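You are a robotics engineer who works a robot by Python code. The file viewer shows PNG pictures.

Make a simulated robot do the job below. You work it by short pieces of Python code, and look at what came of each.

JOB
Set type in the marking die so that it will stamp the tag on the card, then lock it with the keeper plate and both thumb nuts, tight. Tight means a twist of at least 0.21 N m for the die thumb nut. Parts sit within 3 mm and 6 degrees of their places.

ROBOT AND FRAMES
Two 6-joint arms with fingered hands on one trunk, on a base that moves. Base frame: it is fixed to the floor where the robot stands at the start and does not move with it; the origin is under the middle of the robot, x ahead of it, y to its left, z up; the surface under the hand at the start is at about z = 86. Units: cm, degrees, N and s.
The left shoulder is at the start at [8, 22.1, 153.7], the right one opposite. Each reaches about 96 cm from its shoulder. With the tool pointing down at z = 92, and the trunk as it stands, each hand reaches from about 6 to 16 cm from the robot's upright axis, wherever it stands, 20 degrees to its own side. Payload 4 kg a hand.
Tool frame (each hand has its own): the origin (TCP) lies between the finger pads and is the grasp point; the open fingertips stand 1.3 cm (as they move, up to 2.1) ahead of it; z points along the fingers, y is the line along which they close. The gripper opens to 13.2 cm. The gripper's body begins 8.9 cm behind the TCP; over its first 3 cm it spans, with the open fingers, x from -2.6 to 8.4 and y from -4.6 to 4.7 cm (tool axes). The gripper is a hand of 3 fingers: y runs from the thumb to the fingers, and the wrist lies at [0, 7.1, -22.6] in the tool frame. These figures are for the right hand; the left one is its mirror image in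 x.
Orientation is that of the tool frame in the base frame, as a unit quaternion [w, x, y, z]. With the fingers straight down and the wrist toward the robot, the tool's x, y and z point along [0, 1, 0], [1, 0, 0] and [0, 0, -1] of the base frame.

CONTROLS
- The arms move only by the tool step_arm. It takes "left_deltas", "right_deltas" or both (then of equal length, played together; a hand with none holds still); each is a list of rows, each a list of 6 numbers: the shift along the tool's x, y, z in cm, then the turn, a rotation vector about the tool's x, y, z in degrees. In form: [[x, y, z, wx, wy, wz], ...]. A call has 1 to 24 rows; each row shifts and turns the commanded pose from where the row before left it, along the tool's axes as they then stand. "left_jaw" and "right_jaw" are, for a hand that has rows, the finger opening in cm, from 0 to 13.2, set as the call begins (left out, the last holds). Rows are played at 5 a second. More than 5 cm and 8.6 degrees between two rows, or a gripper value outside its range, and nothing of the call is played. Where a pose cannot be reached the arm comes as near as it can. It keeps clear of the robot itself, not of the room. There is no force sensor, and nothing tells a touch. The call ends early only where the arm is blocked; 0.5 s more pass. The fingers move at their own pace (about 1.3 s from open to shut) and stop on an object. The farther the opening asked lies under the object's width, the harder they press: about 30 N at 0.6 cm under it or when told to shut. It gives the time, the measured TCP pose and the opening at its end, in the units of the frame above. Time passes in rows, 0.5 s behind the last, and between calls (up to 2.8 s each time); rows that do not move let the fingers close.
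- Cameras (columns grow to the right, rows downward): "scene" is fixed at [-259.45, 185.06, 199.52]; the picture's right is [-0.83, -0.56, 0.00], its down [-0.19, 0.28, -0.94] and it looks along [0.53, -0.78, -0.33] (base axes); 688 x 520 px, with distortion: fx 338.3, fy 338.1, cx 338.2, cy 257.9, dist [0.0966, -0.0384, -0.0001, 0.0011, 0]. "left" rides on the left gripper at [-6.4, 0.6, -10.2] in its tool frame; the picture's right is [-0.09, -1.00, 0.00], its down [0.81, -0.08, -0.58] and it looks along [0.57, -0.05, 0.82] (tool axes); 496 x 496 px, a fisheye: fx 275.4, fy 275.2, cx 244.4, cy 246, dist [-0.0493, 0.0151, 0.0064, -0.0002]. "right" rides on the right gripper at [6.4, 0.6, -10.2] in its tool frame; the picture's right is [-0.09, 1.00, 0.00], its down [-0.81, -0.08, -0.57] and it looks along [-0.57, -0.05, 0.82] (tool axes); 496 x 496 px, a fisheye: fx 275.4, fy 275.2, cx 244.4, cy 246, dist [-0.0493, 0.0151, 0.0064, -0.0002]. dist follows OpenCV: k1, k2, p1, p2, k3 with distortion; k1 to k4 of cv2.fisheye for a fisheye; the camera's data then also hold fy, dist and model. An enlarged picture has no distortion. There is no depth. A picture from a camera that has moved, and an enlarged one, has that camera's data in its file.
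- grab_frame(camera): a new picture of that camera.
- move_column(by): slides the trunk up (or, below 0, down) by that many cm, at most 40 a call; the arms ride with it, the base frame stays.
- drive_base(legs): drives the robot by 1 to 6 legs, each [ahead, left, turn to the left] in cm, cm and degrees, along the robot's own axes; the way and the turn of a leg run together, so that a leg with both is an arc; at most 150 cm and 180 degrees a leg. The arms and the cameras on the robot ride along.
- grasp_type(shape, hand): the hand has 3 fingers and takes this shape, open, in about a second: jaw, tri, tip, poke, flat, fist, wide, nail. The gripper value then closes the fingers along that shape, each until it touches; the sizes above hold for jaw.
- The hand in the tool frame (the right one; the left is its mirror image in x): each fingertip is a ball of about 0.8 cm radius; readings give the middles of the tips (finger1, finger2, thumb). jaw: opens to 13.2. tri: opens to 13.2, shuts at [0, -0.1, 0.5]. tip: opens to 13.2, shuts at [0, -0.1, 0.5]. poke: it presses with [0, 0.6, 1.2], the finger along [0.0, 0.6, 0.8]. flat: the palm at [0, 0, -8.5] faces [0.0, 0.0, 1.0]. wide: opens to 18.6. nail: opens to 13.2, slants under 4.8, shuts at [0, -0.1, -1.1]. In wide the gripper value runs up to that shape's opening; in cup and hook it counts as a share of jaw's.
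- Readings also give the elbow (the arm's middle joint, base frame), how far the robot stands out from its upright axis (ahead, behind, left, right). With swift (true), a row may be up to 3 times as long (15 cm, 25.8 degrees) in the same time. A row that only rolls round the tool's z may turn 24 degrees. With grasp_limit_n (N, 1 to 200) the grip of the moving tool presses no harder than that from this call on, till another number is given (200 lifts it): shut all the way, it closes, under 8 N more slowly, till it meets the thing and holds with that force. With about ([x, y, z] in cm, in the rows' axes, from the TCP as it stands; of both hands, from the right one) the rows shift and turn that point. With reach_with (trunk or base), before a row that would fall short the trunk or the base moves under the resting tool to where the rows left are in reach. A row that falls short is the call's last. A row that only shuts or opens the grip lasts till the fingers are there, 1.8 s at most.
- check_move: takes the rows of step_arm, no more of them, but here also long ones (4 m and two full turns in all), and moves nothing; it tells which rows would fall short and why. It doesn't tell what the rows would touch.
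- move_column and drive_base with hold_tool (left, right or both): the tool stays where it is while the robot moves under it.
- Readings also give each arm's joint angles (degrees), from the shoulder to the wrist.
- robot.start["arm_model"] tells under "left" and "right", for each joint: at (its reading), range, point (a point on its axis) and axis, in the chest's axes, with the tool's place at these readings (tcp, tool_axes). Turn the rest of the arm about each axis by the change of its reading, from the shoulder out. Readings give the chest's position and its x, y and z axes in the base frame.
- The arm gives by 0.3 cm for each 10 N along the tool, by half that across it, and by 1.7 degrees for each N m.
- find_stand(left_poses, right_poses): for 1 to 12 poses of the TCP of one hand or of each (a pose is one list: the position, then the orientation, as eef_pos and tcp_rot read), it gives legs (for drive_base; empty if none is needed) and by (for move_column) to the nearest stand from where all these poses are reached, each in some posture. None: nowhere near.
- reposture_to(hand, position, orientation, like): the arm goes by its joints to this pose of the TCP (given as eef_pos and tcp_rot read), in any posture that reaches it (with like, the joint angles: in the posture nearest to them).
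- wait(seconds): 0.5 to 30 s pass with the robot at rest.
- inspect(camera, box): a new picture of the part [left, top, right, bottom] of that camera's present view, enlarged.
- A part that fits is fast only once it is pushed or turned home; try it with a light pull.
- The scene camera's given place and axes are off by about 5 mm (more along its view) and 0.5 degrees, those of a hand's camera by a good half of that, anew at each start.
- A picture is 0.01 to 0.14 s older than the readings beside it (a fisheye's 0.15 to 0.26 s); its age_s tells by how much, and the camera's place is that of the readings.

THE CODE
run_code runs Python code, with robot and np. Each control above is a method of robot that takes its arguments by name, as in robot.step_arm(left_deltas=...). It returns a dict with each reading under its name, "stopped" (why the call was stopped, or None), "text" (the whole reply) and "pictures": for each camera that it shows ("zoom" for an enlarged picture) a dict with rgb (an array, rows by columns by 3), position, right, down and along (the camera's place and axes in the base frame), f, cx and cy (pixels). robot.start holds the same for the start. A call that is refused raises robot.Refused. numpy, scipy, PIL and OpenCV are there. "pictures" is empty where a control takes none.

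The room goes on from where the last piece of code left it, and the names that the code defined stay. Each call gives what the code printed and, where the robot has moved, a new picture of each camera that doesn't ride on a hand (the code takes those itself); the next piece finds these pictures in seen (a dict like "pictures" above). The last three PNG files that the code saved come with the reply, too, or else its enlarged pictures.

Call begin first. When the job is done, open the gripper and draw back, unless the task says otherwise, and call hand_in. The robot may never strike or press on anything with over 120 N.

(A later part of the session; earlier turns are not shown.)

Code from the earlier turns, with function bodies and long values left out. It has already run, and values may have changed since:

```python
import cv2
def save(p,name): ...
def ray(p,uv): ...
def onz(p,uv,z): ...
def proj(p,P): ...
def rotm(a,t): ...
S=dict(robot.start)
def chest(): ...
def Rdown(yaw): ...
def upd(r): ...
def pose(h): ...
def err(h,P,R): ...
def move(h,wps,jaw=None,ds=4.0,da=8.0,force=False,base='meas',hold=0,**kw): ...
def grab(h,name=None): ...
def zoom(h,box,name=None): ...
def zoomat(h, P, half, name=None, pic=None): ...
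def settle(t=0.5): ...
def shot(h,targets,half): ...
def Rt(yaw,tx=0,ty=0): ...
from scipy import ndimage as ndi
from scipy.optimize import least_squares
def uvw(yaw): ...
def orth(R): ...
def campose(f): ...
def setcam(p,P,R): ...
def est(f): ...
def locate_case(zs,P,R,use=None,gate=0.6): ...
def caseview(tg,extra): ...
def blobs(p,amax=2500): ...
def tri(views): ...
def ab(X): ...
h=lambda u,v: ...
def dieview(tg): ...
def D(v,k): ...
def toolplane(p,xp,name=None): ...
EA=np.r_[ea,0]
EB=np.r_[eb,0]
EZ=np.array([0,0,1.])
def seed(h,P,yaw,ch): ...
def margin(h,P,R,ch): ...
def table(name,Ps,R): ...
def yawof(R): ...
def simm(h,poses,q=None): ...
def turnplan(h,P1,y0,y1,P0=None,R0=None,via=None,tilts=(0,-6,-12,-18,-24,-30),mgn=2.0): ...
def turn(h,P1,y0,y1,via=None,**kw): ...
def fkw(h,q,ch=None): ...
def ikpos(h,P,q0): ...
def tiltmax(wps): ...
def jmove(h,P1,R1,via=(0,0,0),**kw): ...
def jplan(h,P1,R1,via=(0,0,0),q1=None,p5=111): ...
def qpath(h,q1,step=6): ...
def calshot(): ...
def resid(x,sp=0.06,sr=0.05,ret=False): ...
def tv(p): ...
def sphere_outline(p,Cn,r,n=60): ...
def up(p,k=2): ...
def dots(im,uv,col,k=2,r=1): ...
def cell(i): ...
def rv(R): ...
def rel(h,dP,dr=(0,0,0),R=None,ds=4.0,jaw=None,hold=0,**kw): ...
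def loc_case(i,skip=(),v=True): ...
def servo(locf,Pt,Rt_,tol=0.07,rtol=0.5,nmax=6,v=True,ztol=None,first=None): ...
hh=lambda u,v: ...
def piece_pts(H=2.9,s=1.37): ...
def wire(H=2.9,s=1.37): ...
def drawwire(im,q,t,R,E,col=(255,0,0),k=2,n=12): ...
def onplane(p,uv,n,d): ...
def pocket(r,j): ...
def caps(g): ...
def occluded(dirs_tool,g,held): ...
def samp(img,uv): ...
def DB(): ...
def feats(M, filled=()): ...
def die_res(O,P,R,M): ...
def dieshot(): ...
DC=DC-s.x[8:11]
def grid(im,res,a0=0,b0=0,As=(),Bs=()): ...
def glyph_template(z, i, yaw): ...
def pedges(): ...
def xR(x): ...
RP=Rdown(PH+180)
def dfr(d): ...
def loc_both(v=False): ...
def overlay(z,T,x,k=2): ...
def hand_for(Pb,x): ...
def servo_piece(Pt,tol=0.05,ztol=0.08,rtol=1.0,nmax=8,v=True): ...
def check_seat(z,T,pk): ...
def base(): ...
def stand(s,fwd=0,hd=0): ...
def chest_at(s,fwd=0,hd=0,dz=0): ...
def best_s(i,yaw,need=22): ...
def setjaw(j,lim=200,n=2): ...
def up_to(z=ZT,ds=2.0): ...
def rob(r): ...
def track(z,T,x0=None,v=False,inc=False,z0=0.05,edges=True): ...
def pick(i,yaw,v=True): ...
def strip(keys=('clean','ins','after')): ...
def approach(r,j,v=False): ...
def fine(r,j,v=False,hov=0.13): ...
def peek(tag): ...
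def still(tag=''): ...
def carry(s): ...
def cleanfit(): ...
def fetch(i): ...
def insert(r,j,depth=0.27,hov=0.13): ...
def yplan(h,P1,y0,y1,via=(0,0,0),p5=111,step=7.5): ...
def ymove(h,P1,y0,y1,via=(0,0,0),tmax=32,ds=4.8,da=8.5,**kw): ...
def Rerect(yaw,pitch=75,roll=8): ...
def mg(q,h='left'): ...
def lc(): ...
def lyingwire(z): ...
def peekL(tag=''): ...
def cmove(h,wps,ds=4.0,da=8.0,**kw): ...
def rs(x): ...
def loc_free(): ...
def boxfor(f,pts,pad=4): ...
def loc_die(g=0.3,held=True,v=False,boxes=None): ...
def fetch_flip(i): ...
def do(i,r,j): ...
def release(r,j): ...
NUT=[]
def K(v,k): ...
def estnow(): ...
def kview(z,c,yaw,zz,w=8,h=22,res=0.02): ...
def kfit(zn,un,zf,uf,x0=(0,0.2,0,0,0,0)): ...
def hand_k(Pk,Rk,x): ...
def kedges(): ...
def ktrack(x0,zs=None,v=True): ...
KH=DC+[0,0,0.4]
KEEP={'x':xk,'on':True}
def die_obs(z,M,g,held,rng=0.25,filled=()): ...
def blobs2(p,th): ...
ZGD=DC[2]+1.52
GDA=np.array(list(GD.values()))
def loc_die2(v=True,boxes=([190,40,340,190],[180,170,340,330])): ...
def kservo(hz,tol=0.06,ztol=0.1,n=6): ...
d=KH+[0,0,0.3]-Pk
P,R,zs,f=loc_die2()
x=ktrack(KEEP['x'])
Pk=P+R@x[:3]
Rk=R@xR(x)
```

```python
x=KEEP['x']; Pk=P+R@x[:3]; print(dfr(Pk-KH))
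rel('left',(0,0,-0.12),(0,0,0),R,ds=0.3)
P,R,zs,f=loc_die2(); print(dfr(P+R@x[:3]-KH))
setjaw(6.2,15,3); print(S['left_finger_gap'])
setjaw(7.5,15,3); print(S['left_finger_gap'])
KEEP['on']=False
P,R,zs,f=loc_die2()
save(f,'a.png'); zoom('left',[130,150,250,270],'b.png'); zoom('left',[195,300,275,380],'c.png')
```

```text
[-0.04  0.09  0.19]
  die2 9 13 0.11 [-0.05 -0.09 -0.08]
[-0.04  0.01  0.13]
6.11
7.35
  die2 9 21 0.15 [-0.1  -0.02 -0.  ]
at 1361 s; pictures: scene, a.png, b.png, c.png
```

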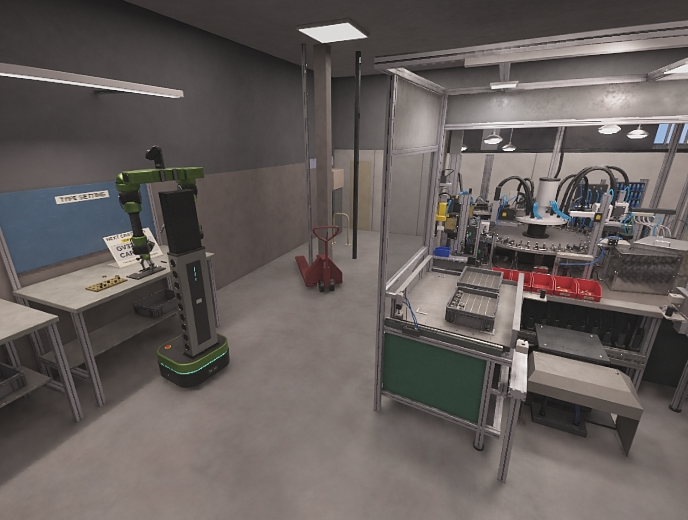

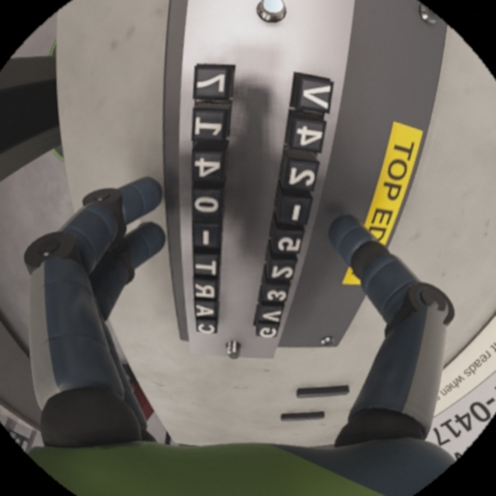

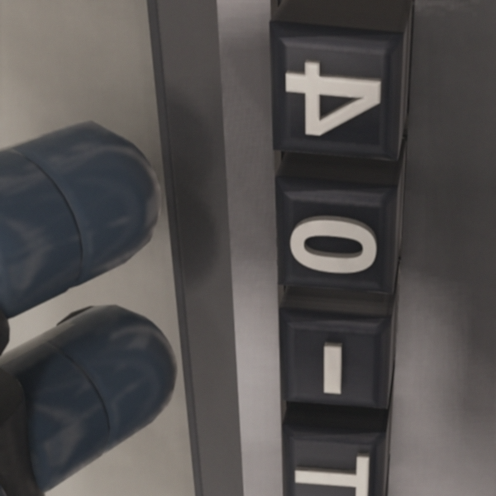

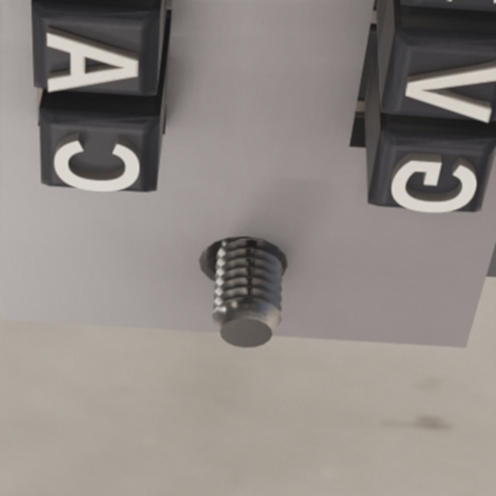

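```python
ST=[DC+9*EB,DC-9*EB]
V=[]
def shot(tag):
    P,R,f=estnow()
    o={'P':P,'R':R,'f':f,'tag':tag}
    for i in (0,1):
        uv=proj(f,ST[i]+[0,0,0.9])[0]
        if 30<uv[0]<466 and 15<uv[1]<480:
            z=zoomat('left',ST[i]+[0,0,0.9],1.8,pic=f); setcam(z,P,R); o[i]=z
    V.append(o); return o
o=shot('low')
rel('left',(0,0,4),ds=1.5)
o=shot('up4')
print(o['P'])
save(o['f'],'a.png'); save(o[0],'b.png'); save(o[1],'c.png')
```

```text
[33.86 45.04 94.4 ]
at 1363 s; pictures: scene, a.png, b.png, c.png
```

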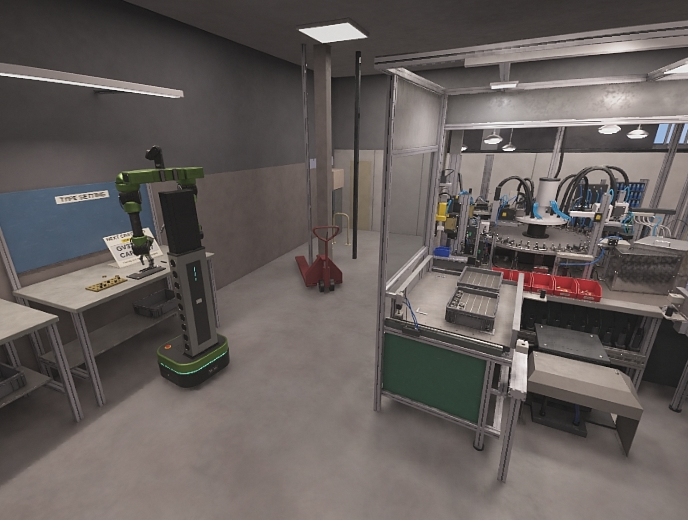

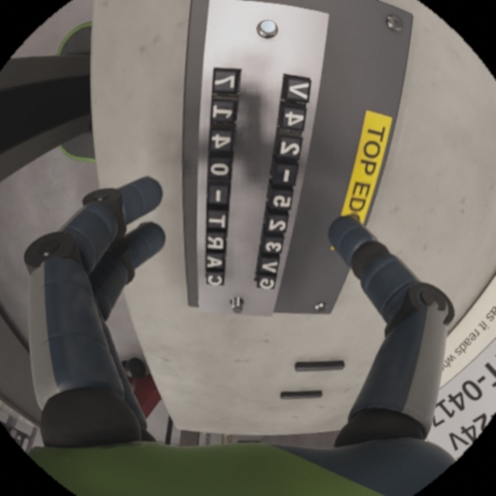

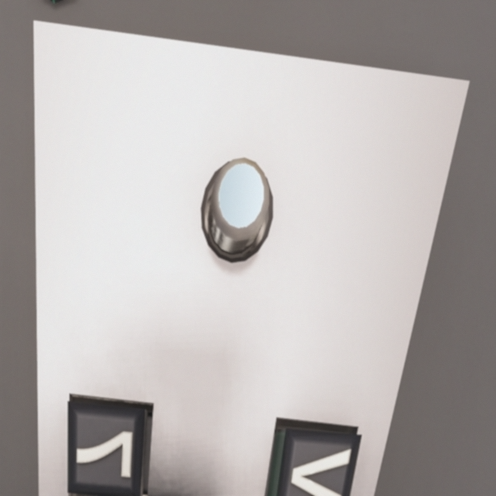

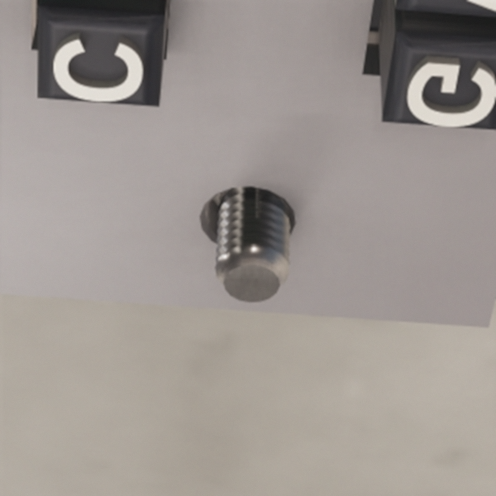

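```python
P,R=pose('left')
move('left',[(DC+16*EB+[0,0,4.6],R)],ds=3)
o=shot('side')
z=zoomat('left',DC+10*EB,3.0,pic=o['f']); setcam(z,o['P'],o['R'])
save(o['f'],'a.png'); save(z,'b.png')
z2=zoomat('left',ST[0]+[0,0,0.9],0.7,pic=o['f']); setcam(z2,o['P'],o['R']); save(z2,'c.png')
for nm,Q in [('kt',DC+10.5*EB+0.4*EZ),('dt',DC+10.5*EB),('base',DC+10.5*EB-2.35*EZ)]:
    print(nm,proj(z,[Q-2.9*EA,Q,Q+2.9*EA]).round(0).tolist())
print(proj(z2,[ST[0]+[0,0,0.4],ST[0]+[0,0,1.35]]))
```

```text
kt [[52.0, 218.0], [251.0, 233.0], [447.0, 247.0]]
dt [[56.0, 201.0], [252.0, 215.0], [444.0, 230.0]]
base [[78.0, 110.0], [255.0, 124.0], [430.0, 137.0]]
[[253.28 213.02]
 [250.59 279.66]]
at 1365 s; pictures: scene, a.png, b.png, c.png
```

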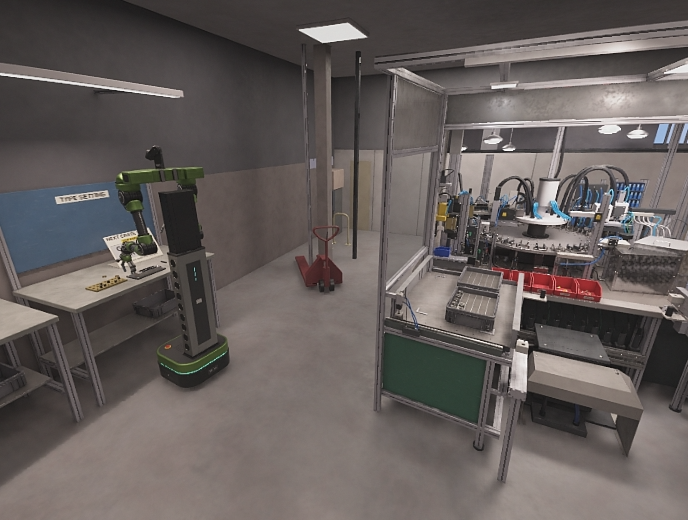

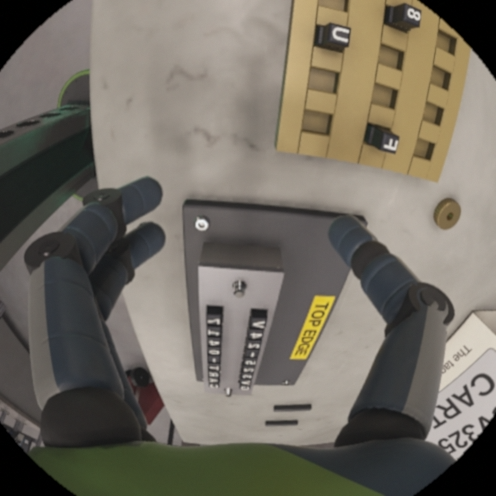

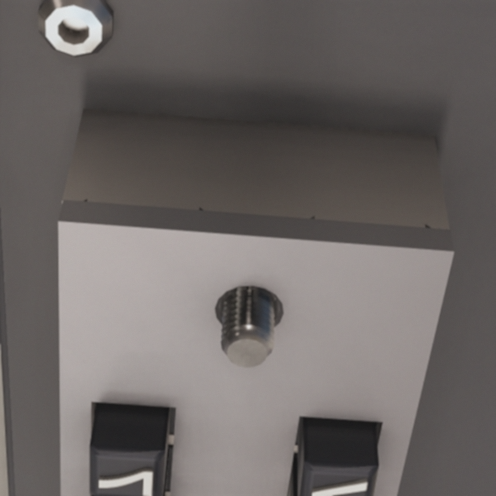

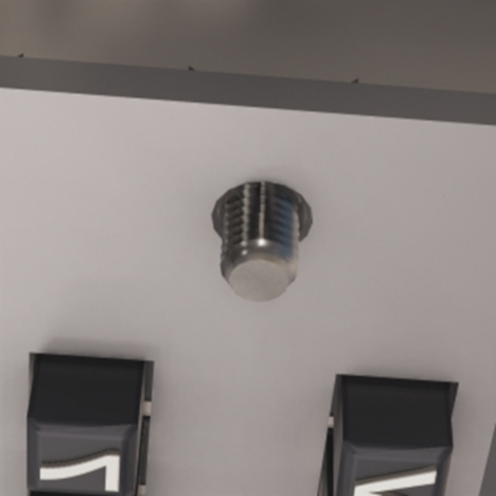

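```python
rel('left',(0,0,3),ds=2)
ims=[]
for sh in ('tip','tri','nail'):
    upd(robot.grasp_type(shape=sh,hand='left'))
    for g in (3.8,2.4):
        setjaw(g,200,5); print(sh,g,S['left_finger_gap'],S['left_fingertips'])
        ims.append(zoom('left',[110,130,390,410])['rgb'])
from PIL import Image
im=np.vstack([np.hstack(ims[0::2]),np.hstack(ims[1::2])]); Image.fromarray(im).save('a.png')
print(S['left_joint angles'], base())
```

```text
tip 3.8 3.77 [[-1.23, 2.72, 0.47], [1.31, 2.7, 0.5], [0.06, -2.69, 0.36]]
tip 2.4 2.29 [[-1.2, 1.99, 0.46], [1.19, 1.93, 0.63], [0.01, -2.18, 0.44]]
tri 3.8 3.7 [[-1.26, 2.81, 0.48], [1.16, 2.69, 0.5], [-0.02, -2.76, 0.46]]
tri 2.4 2.27 [[-1.23, 1.99, 0.49], [1.23, 2.03, 0.53], [0.07, -2.15, 0.5]]
nail 3.8 3.79 [[-1.19, 2.78, -1.02], [1.17, 2.69, -1.09], [0.07, -2.78, -1.15]]
nail 2.4 2.4 [[-1.32, 1.93, -1.04], [1.15, 2.01, -1.05], [-0.01, -2.09, -1.12]]
[-6.6, -22.5, 0.0, 114.9, -11.6, -54.2, -161.0] [-6.7  40.22  0.9 ]
at 1381 s; pictures: scene, a.png
```

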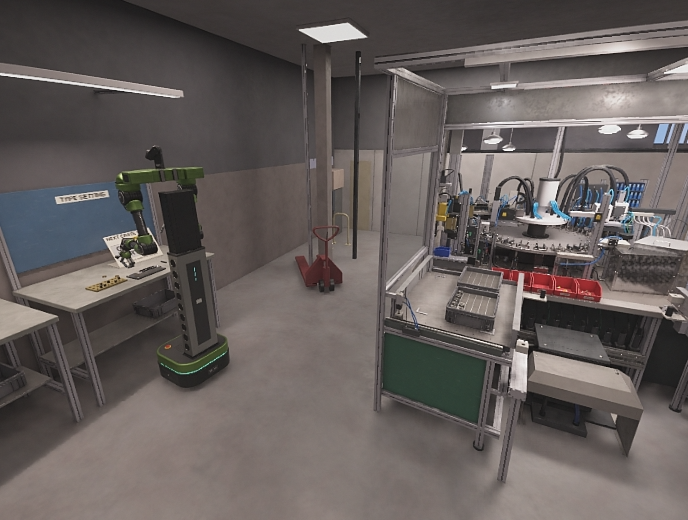

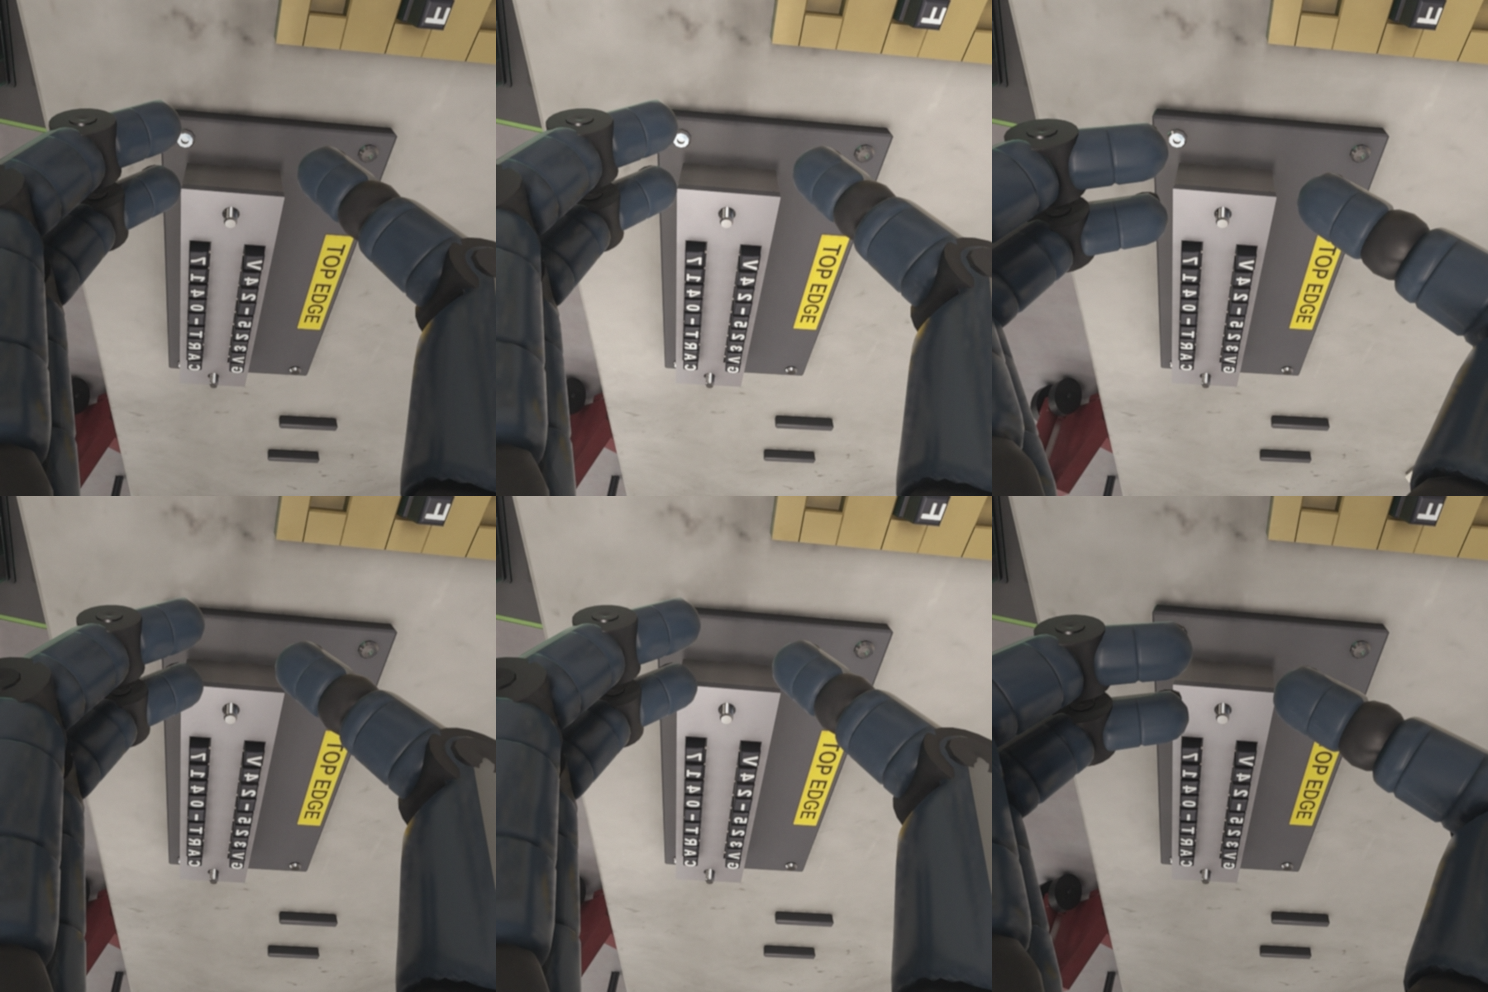

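```python
def rng_ok(P,ch,m0=4):
    ys=np.arange(-180,180,5); ok=[margin('left',P,Rdown(y),ch)[0]>m0 for y in ys]
    out=[];s=None
    for y,o in zip(ys,ok):
        if o and s is None: s=y
        if not o and s is not None: out.append((int(s),int(y-5))); s=None
    if s is not None: out.append((int(s),175))
    return out
for s,fw,dz in [(48,0,0),(48,5,0),(48,5,-5),(40,0,0),(30,0,0),(15,5,0),(15,5,-5),(5,0,0),(0,0,0)]:
    ch=chest_at(s,fw,0,dz)
    print((s,fw,dz),'N0',rng_ok([49.25,63,85.8],ch),'N1',rng_ok([56.6,69.2,85.8],ch),'SL',rng_ok(ST[0]+[0,0,1.5],ch),'SR',rng_ok(ST[1]+[0,0,1.5],ch))
print(tri([(V[1][0],[241,195]),(z2,[257,278])]),ST[0]); print(dfr(tri([(V[1][0],[241,195]),(z2,[257,278])])[0]-DC))
```

```text
(48, 0, 0) N0 [(-180, -90), (75, 165)] N1 [(-175, -145), (145, 175)] SL [(-180, -80), (30, 145), (165, 175)] SR [(-180, 125), (145, 175)]
(48, 5, 0) N0 [(-180, -40), (20, 160)] N1 [(-175, -100), (100, 170)] SL [(-180, -90), (30, 140), (160, 175)] SR [(-180, -75), (-20, 120), (140, 175)]
(48, 5, -5) N0 [(-180, -40), (20, 160)] N1 [(-170, -60), (60, 170)] SL [(-180, -105), (45, 140), (160, 175)] SR [(-180, -110), (15, 120), (145, 175)]
(40, 0, 0) N0 [(-170, -65), (70, 175)] N1 [(-180, -180), (-165, -125), (140, 175)] SL [(-180, -75), (45, 155), (175, 175)] SR [(-180, -80), (10, 135), (155, 175)]
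(30, 0, 0) N0 [(-180, -175), (-160, -50), (75, 175)] N1 [(-180, -170), (-155, -120), (155, 175)] SL [(-165, -55), (65, 175)] SR [(-180, -80), (30, 145), (165, 175)]
(15, 5, 0) N0 [(-180, -155), (-140, -15), (80, 175)] N1 [(-180, -155), (-140, -100), (165, 175)] SL [(-180, -155), (-135, -25), (95, 175)] SR [(-175, -65), (60, 170)]
(15, 5, -5) N0 [(-180, -155), (-140, 175)] N1 [(-180, -155), (-135, -60), (130, 175)] SL [(-180, -155), (-135, -40), (110, 175)] SR [(-175, -80), (70, 165)]
(5, 0, 0) N0 [(-180, -145), (-130, -85), (170, 175)] N1 [] SL [(-180, -145), (-125, -10), (100, 175)] SR [(-180, -170), (-155, -45), (80, 175)]
(0, 0, 0) N0 [(-155, -140), (-130, -115)] N1 [] SL [(-180, -135), (-120, 0), (105, 175)] SR [(-180, -160), (-145, -35), (85, 175)]
(array([32.47, 53.87, 91.1 ]), np.float64(0.014828274669494847)) [32.43 53.84 89.76]
[0.05 9.02 1.34]
at 1381 s; pictures: none, as the robot has not moved
```

```python
setjaw(5.6,200,3)
P,R=pose('left'); move('left',[(P+[0,0,3],Rdown(-150))])
print(stand(48,5))
RN=Rdown(-150)
cmove('left',[(np.r_[NUT[1][:2],98],RN),(np.r_[NUT[1][:2],91.5],RN)])
P,R,f=estnow(); z=zoomat('left',NUT[1],1.6,pic=f); setcam(z,P,R); NV=[z]
save(f,'a.png'); save(z,'b.png'); print(P,proj(z,NUT[1]))
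```

```text
[-3.24 47.84  1.2 ]
[56.3  69.38 91.84] [[246.44 258.21]]
at 1389 s; pictures: scene, a.png, b.png
```

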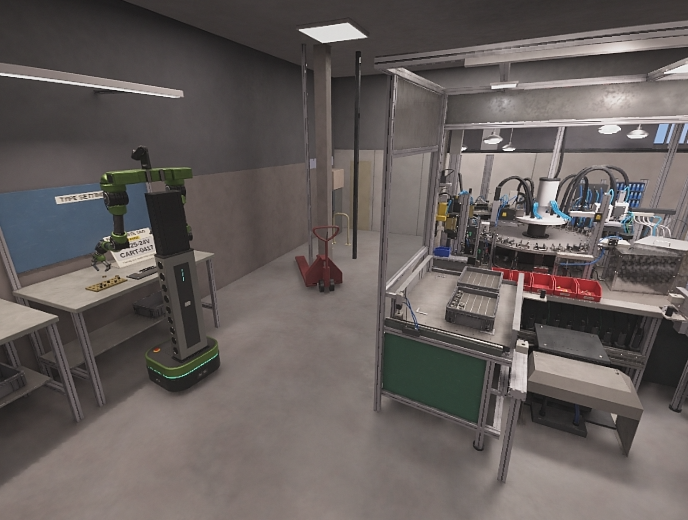

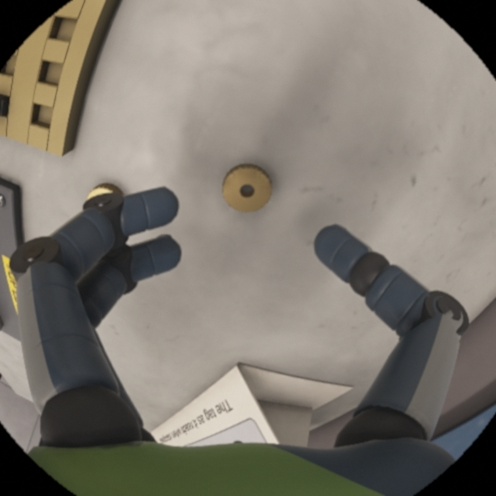

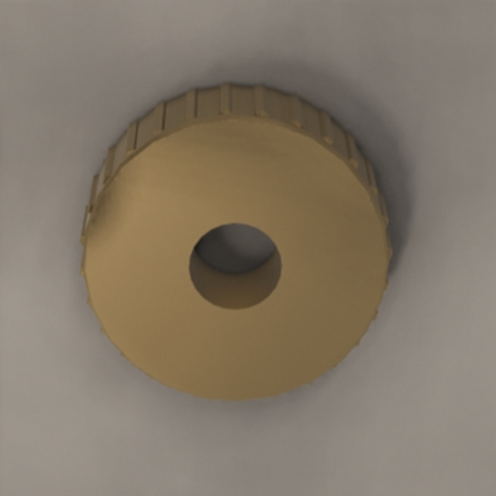

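```python
P,R=pose('left'); cmove('left',[(P-R[:,0]*9+[0,0,-2.0]+R[:,1]*1.0,R)])
P,R,f=estnow(); z=zoomat('left',NUT[1]-[0,0,0.3],1.6,pic=f); setcam(z,P,R); NV.append(z)
save(f,'a.png'); save(z,'b.png'); print(P,proj(z,NUT[1]))
```

```text
[51.07 76.89 89.48] [[246.49 261.36]]
at 1391 s; pictures: scene, a.png, b.png
```

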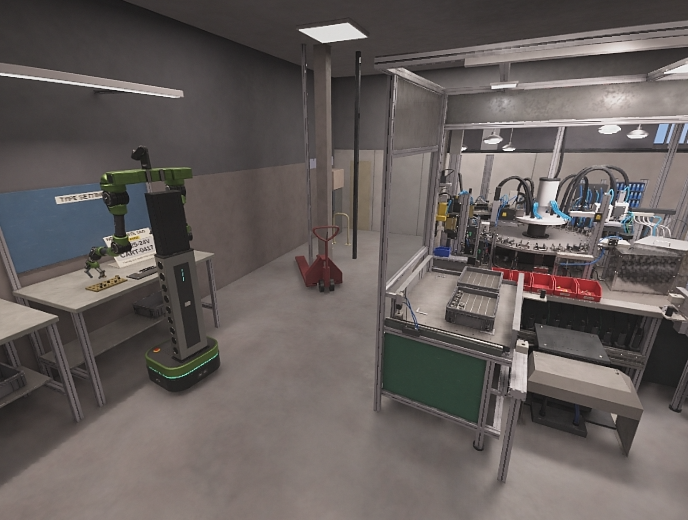

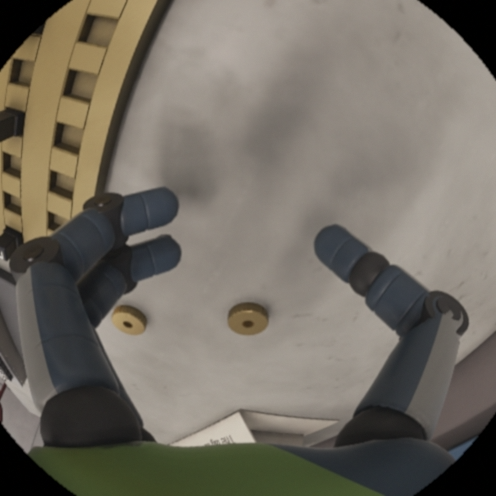

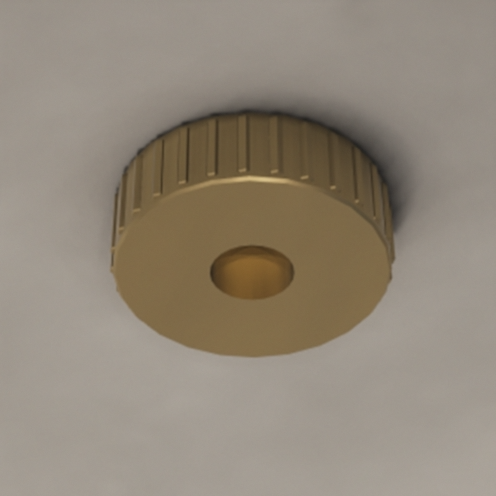

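```python
NM=dict(ro=1.4,rh=0.42,t=0.85)
def nframe(n):
    n=n/np.linalg.norm(n); u=np.cross(n,[0,1,0.01]); u/=np.linalg.norm(u); return u,np.cross(n,u),n
def npts(C,n,M,cam):
    # model edge points seen from cam: (points, outward dirs, kind)
    u,v,n=nframe(n); out=[]
    th=np.radians(np.arange(0,360,7.5)); e=np.cos(th)[:,None]*u+np.sin(th)[:,None]*v
    w=cam-C; w=w-n*(w@n); w/=np.linalg.norm(w); c=e@w
    return th,c
def nmodel(C,n,M,th,kind):
    u,v,n=nframe(n); e=np.cos(th)[:,None]*u+np.sin(th)[:,None]*v
    r=np.where(kind%2==0,M['ro'],M['rh']); zz=np.where(kind>=2,-M['t'],0.0)
    return C+e*r[:,None]+zz[:,None]*n
def nobs(z,C,n,M,rng):
    th,c=npts(C,n,M,np.array(z['position'],float)); im=ndi.gaussian_filter(z['rgb'].astype(float),(1,1,0))
    br=(im[...,0]-im[...,2])/(im.sum(2)+30)*400; g=im.mean(2); blue=(im[...,2]>im[...,0]+2)
    OB=[]
    for kind,sel in((0,c<-0.1),(1,c>-2),(2,c>0.55),(3,c<-0.6)):
        t_=th[sel]; k=np.full(len(t_),kind); a=proj(z,nmodel(C,n,M,t_,k)); d=proj(z,nmodel(C,n,M,t_+0.01,k))-a
        nn=np.c_[d[:,1],-d[:,0]]; nn/=np.linalg.norm(nn,axis=1)[:,None]
        cc=proj(z,C-(M['t']*n if kind>=2 else 0))[0]; nn*=np.sign(((a-cc)*nn).sum(1))[:,None]
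        t=np.arange(-rng-2,rng+2.1,0.5); uv=a[:,None]+t[None,:,None]*nn[:,None]
        pb=samp(br,uv); pg=samp(g,uv); bl=samp(blue.astype(float),uv)
        for j in range(len(a)):
            if np.isnan(pb[j]).any() or bl[j].max()>0.3: continue
            if kind in(0,2): dd=-np.gradient(pb[j])*2; thr=2.0
            elif kind==3: dd=np.gradient(pb[j])*2; thr=2.0
            else: dd=np.abs(np.gradient(pg[j]))*2+np.abs(np.gradient(pb[j])); thr=2.5
            i=np.argmax(dd[2:-2])+2
            if dd[i]<thr or i in(2,len(dd)-3): continue
            OB.append((t_[j],kind,*(a[j]+nn[j]*(t[i]+0.25*(dd[i-1]-dd[i+1])/(dd[i-1]-2*dd[i]+dd[i+1]-1e-9))),*nn[j]))
    return np.array(OB).reshape(-1,6)
def nres(z,O,C,n,M): return ((proj(z,nmodel(C,n,M,O[:,0],O[:,1].astype(int)))-O[:,2:4])*O[:,4:6]).sum(1)
def ndraw(z,C,n,M,O=None):
    im=z['rgb'].copy(); th=np.radians(np.arange(0,360,5))
    for kind in range(4):
        for p in proj(z,nmodel(C,n,M,th,np.full(len(th),kind))): cv2.circle(im,(int(round(p[0])),int(round(p[1]))),1,(255,0,0) if kind<2 else (0,0,255),-1)
    if O is not None:
        for o in O: cv2.circle(im,(int(round(o[2])),int(round(o[3]))),2,(0,255,0),1)
    return im
C=tri([(NV[0],[235,266]),(NV[1],[252,272])]); print(C); C=C[0]; Cs=[C.copy(),C.copy()]; M=dict(NM)
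for rng in(14,7,4):
    Os=[nobs(z,c,EZ*1.0,M,rng) for z,c in zip(NV,Cs)]
    def un(x): return [x[:3],x[:3]+x[6:9]],dict(ro=x[3],rh=x[4],t=x[5])
    def rs(x):
        cs,m=un(x); return np.r_[np.concatenate([nres(z,O,c,EZ*1.0,m) for z,O,c in zip(NV,Os,cs)]),x[6:9]/0.02]
    s=least_squares(rs,np.r_[Cs[0],M['ro'],M['rh'],M['t'],0,0,0],loss='soft_l1'); Cs,M=un(s.x); print(np.round(s.x,3),[len(o) for o in Os],np.median(np.abs(s.fun)))
Image.fromarray(np.hstack([ndraw(z,c,EZ*1.0,M,O) for z,c,O in zip(NV,Cs,Os)])).save('a.png')
cmove('left',[(np.r_[Cs[0][:2],89.5],RN)])
```

```text
(array([56.6 , 69.13, 87.14]), np.float64(0.08263972521626131))
[56.56 69.04 87.02  1.44  0.43  0.88  0.19  0.02 -0.01] [100, 88] 0.5625183764939954
[56.56 69.04 87.02  1.44  0.44  0.89  0.19  0.02 -0.01] [100, 86] 0.43846268113140624
[56.56 69.04 87.02  1.44  0.44  0.89  0.19  0.02 -0.01] [100, 86] 0.446902318089602
at 1392 s; pictures: scene, a.png
```

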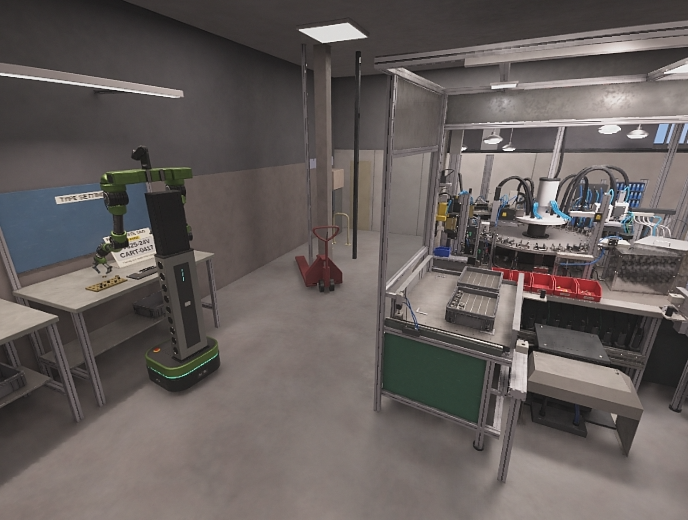

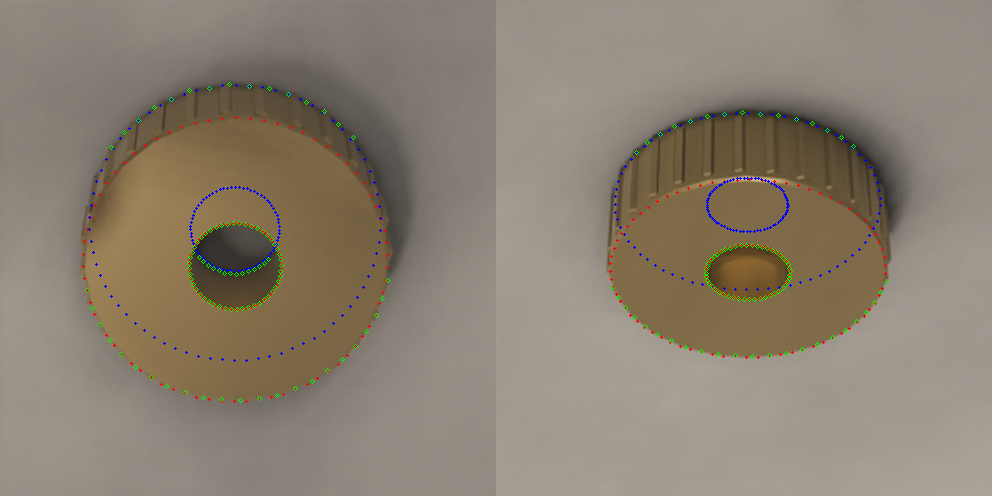

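```python
NM=dict(ro=1.44,rh=0.437,t=0.89)
def ntrack(C0,n0=None,free=False,half=1.7,v=True,f=None,rngs=(16,7,4),name=None):
    # nut top centre C and up normal n in the TOOL frame
    f=grab('left') if f is None else f
    z=zoomat('left',np.array(C0)+[0,0,0.35],half,pic=tv(f)); q=tv(z)
    n0=-pose('left')[1].T@-EZ if n0 is None else n0
    C=np.array(C0,float); n=np.array(n0,float)
    # coarse centring by the brass blob
    im=z['rgb'].astype(float); br=(im[...,0]-im[...,2])/(im.sum(2)+30)*400; lab,k=ndi.label(ndi.binary_fill_holes(br>28))
    if k:
        m=lab==np.argmax(np.bincount(lab.ravel())[1:])+1; yy,xx=np.nonzero(m); cen=np.array([(xx.min()+xx.max())/2,(yy.min()+yy.max())/2])
        th=np.radians(np.arange(0,360,10)); pp=np.vstack([proj(q,nmodel(C,n,NM,th,np.full(36,kk))) for kk in(0,2)]); c0=(pp.min(0)+pp.max(0))/2
        if np.linalg.norm(cen-c0)>9:
            o=np.array(q['position']); d=ray(q,proj(q,C)[0]+cen-c0)[0]; C=o+d*((C-o)@n)/(d@n)
    def un(x):
        nn=n0+np.r_[x[3:5],0]*np.pi/180 if free else n0
        return x[:3],nn/np.linalg.norm(nn)
    x=np.r_[C,0,0]
    for rng in rngs:
        C,n=un(x); O=nobs(q,C,n,NM,rng)
        s=least_squares(lambda x:np.r_[nres(q,O,*un(x),NM),x[3:5]/10],x,loss='cauchy',f_scale=1.0); x=s.x
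    C,n=un(x)
    if v: print('  nut',np.round(C,2),np.round(np.degrees(n[:2]),1),len(O),round(float(np.median(np.abs(s.fun[:-2]))),2),'gap',S['left_finger_gap'])
    if name: Image.fromarray(ndraw(q,C,n,NM,O)).save(name)
    return C,n,z
upd(robot.grasp_type(shape='tip',hand='left')); setjaw(4.2,200,5)
NUT[1]=np.array([56.62,69.05,87.03])
P,R,f=estnow(); C,n,z=ntrack(R.T@(NUT[1]-P),R.T@EZ,f=f); print(P,P+R@C)
tg=np.array([0,0.15,1.7]); rel('left',R@(C-tg),rv(RN@R.T),R,ds=1)
P,R,f=estnow(); C,n,z=ntrack(tg,R.T@EZ,f=f,name='b.png'); print(P,P+R@C,rv(RN@R.T)); save(f,'a.png')
ntrack(C,n,free=True);
```

```text
nut [-0.12  0.06  2.52] [-0.1 -0.1] 99 0.39 gap 4.22
[56.72 69.08 89.52] [56.61 69.15 87.  ]
  nut [-0.05  0.11  1.74] [-0.1 -0.1] 99 0.38 gap 4.22
[56.62 69.17 88.76] [56.5  69.17 87.02] [-0.09  0.02  0.03]
  nut [-0.05  0.11  1.74] [ 0.8 -0.2] 93 0.28 gap 4.22
at 1397 s; pictures: scene, b.png, a.png
```

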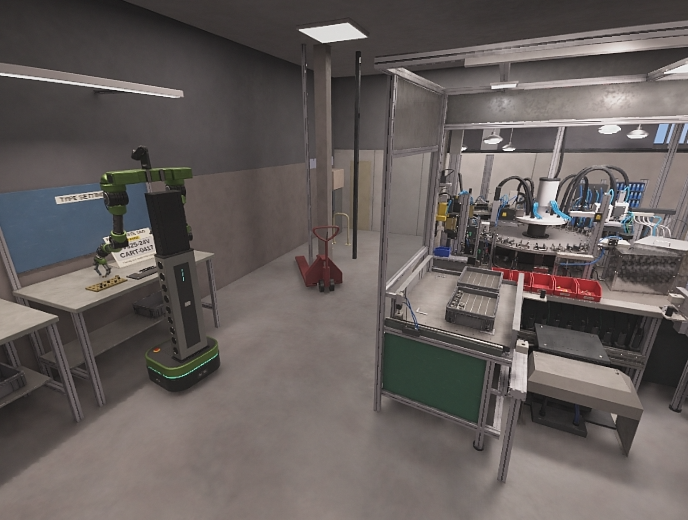

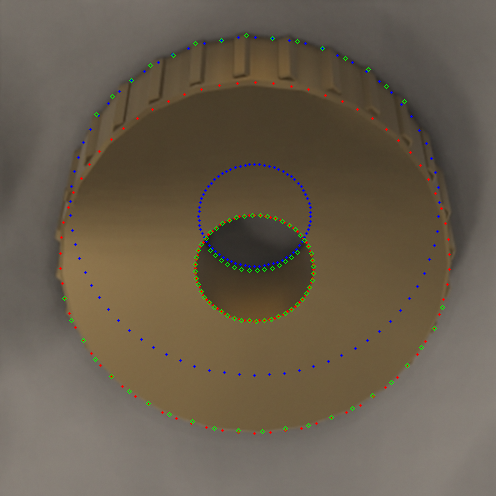

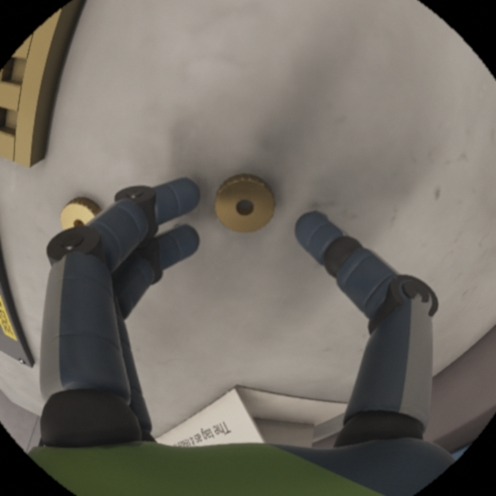

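```python
tg=np.array([0,0.15,0.38])
rel('left',R@(C-tg),(0,0,0),R,ds=0.7)
P,R,f=estnow(); C,n,z=ntrack(tg,R.T@EZ,f=f); print(P,S['left_fingertips'])
if abs(C[2]-tg[2])>0.08:
    rel('left',R@(C-tg),(0,0,0),R,ds=0.7); P,R,f=estnow(); C,n,z=ntrack(tg,R.T@EZ,f=f); print(P,S['left_fingertips'])
setjaw(0,8,6); print(S['left_finger_gap']); settle(1.0)
P,R,f=estnow(); C,n,z=ntrack(C,R.T@EZ,free=True,f=f,name='b.png'); print(P,S['left_fingertips']); save(f,'a.png')
```

```text
nut [-0.09  0.26  0.37] [-0.1  0.1] 99 0.44 gap 4.22
[56.9  69.16 87.43] [[-1.09, 2.91, 0.5], [1.13, 2.89, 0.48], [0.03, -2.97, 0.4]]
2.22
  nut [-0.07  0.15  0.33] [ 0.8 -0.1] 79 0.36 gap 2.22
[56.88 69.15 87.4 ] [[-1.21, 1.8, 0.52], [1.25, 1.66, 0.44], [-0.01, -1.79, 0.29]]
at 1402 s; pictures: scene, b.png, a.png
```

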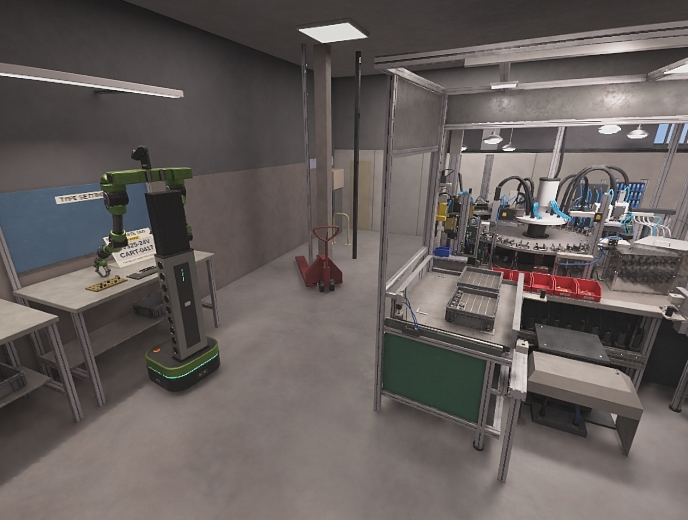

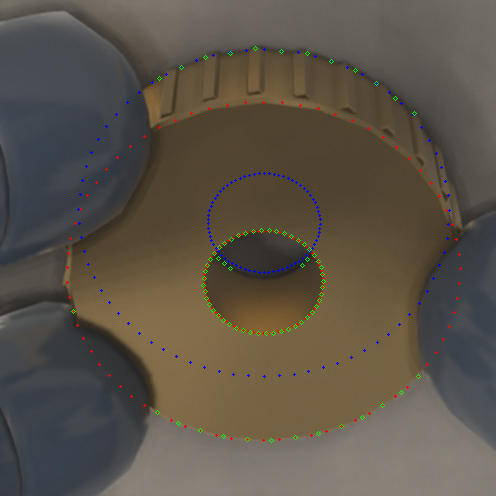

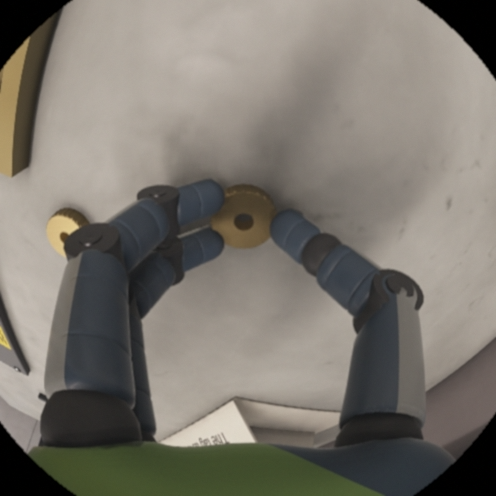

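```python
rel('left',(0,0,0.8),ds=0.4)
P,R,f=estnow(); C,n,z=ntrack(C,n,free=True,f=f,name='b.png'); print(P,S['left_fingertips']); save(f,'a.png')
settle(3); C,n,z=ntrack(C,n,free=True); print(S['left_fingertips'])
```

```text
nut [-0.09  0.14  0.32] [ 0.6 -1.3] 87 0.61 gap 2.21
[56.95 69.13 88.06] [[-1.21, 1.8, 0.52], [1.25, 1.66, 0.44], [0.04, -1.98, 0.43]]
  nut [-0.09  0.14  0.32] [ 0.6 -1.2] 87 0.63 gap 2.21
[[-1.21, 1.8, 0.52], [1.25, 1.66, 0.44], [0.04, -1.98, 0.43]]
at 1406 s; pictures: scene, b.png, a.png
```

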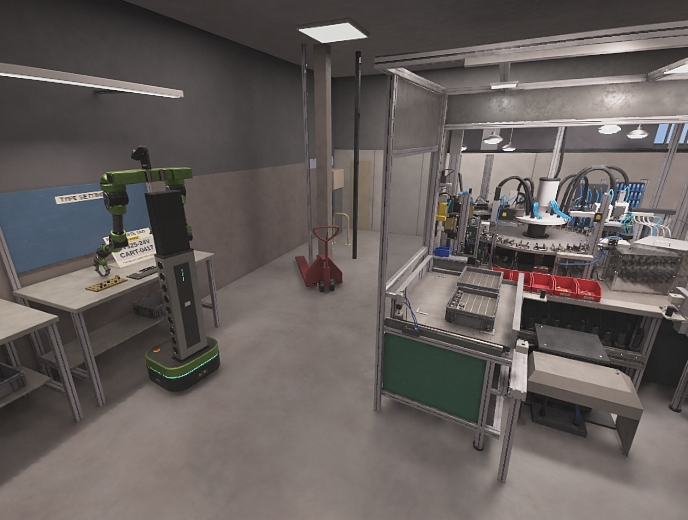

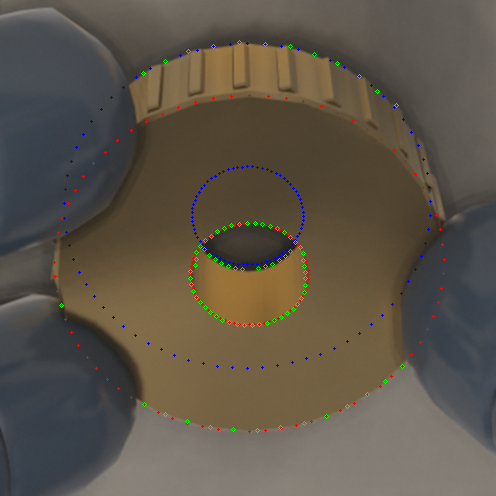

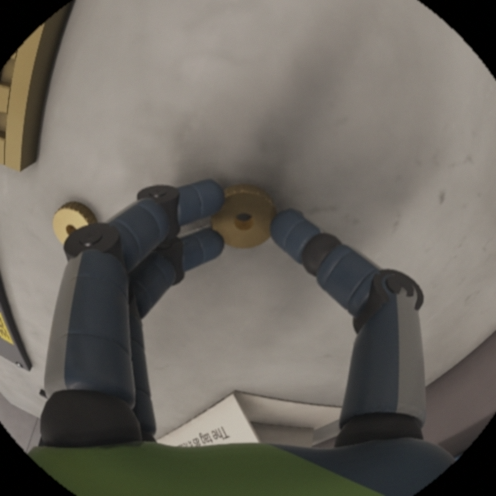

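```python
rel('left',(0,0,8),ds=1.6)
C,n,z=ntrack(C,n,free=True)
print(pose('right')[0],yawof(pose('right')[1]),S['right_joint angles'],S['right_elbow'],base(),S['left_elbow'])
```

```text
nut [-0.05  0.14  0.4 ] [ 0.2 -1.1] 62 0.4 gap 2.22
[ 44.93  23.16 116.97] -111.5013194236183 [12.3, -9.0, 0.0, 133.9, 35.3, -90.4, 101.2] [2.92, 26.29, 120.72] [-3.24 47.84  1.1 ] [16.3, 69.19, 122.88]
at 1407 s; pictures: scene, 3857_zoom.png
```

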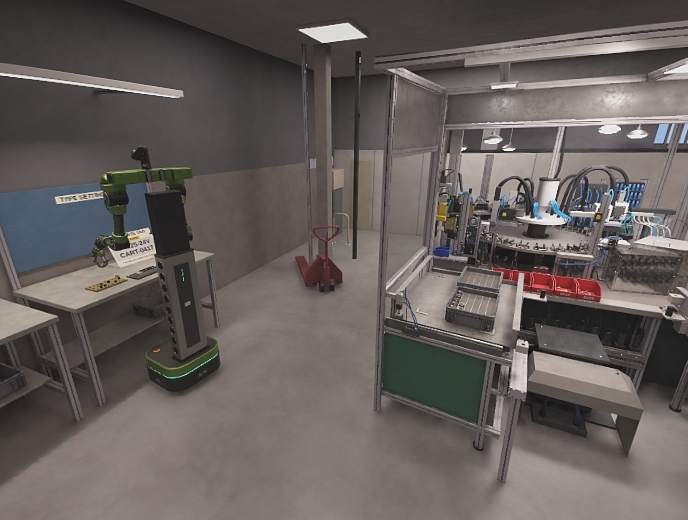

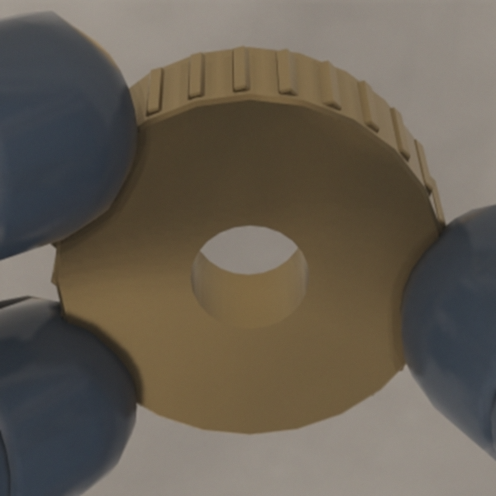

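```python
Pr,Rr=pose('right'); Rz=rotm([0,0,1],np.radians(-30))
cmove('right',[(np.array([38,3,117.]),Rz@Rr)])
print(pose('right')[0],S['right_joint angles'])
CN=np.array([-0.07,0.14,0.36])
RS=Rdown(-140)
cmove('left',[(ST[1]+[0,0,6.5],RS)],ds=3)
P,R,f=estnow(); C,n,z=ntrack(CN,n,free=True,f=f); print(P,S['left_joint angles']); save(f,'a.png')
z=zoomat('left',ST[1]+[0,0,1.3],1.2,pic=f); setcam(z,P,R); save(z,'b.png'); print(proj(z,ST[1]+[0,0,1.34]))
```

```text
[ 38.33   2.91 116.94] [43.1, -8.9, 0.0, 133.5, 35.6, -90.4, 100.5]
  nut [-0.09  0.14  0.34] [-1.7 -2.2] 78 0.42 gap 2.17
[35.82 36.05 96.45] [-56.7, 13.2, 0.0, 77.2, -40.1, -93.8, -85.8]
[[248.69 255.81]]
at 1414 s; pictures: scene, a.png, b.png
```

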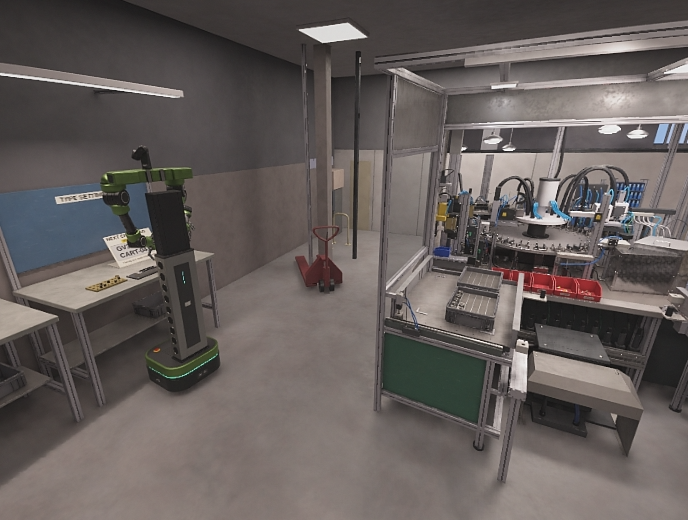

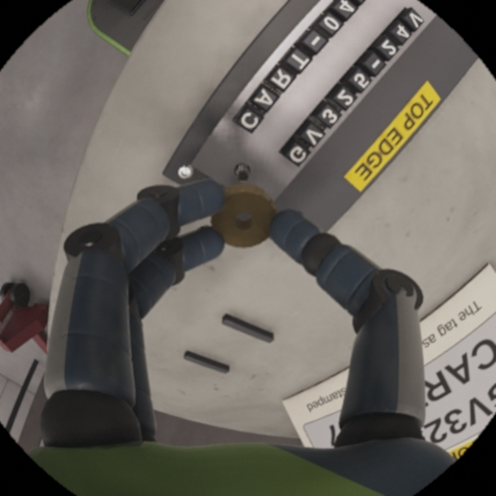

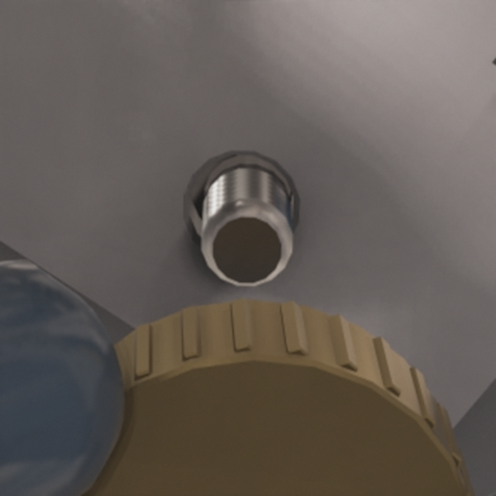

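```python
print(np.round([dfr(g-DC) for g in GDA],2))
def gbox(f,bs):
    return boxfor(f,[DC+a*EA+b*EB+1.5*EZ for a in(-2.3,2.3) for b in bs],0)
bx=[gbox(f,(-6.8,-2.2)),gbox(f,(-2.2,3.8))]; print(bx)
P2,R2,zs,f=loc_die2(boxes=bx)
ims=[]
for z in zs:
    best=max((blobs2(z,th) for th in(85,100,120,145)),key=len); im=z['rgb'].copy()
    for p in best: cv2.circle(im,(int(p[0]),int(p[1])),3,(255,0,0),-1)
    ims.append(im); print(np.round([dfr(g-DC) for g in onz(z,best,ZGD)],2).tolist())
Image.fromarray(np.hstack(ims)).save('a.png')
```

```text
[[ 1.7  -4.5   1.52]
 [ 1.67 -2.93  1.52]
 [ 1.68 -1.47  1.52]
 [ 1.71  0.02  1.52]
 [ 1.74  6.    1.52]
 [-1.78 -4.46  1.52]
 [-1.7  -3.02  1.52]
 [-1.55 -1.5   1.52]
 [-1.61  6.05  1.52]]
[[np.float64(232.31497167770945), np.float64(63.515966014648626), np.float64(345.7448216852275), np.float64(172.01403048353066)], [np.float64(282.03968920075704), np.float64(0.0), np.float64(403.2546393239953), np.float64(114.80006987828301)]]
  die2 9 24 0.22 [ 0.06 -0.05 -0.01]
[[-1.69, -3.02, 1.52], [1.68, -1.47, 1.52], [-1.77, -4.46, 1.52], [1.68, -2.93, 1.52], [-1.7, -6.03, 1.52], [1.71, -4.51, 1.52], [1.7, -5.98, 1.52]]
[[-1.7, 3.05, 1.52], [1.66, 4.54, 1.52], [-1.67, 1.54, 1.52], [1.67, 2.99, 1.52], [1.72, 1.51, 1.52], [-1.56, -1.5, 1.52], [1.71, 0.02, 1.52], [-1.7, -3.02, 1.52], [1.67, -1.47, 1.52]]
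at 1414 s; pictures: scene, a.png
```

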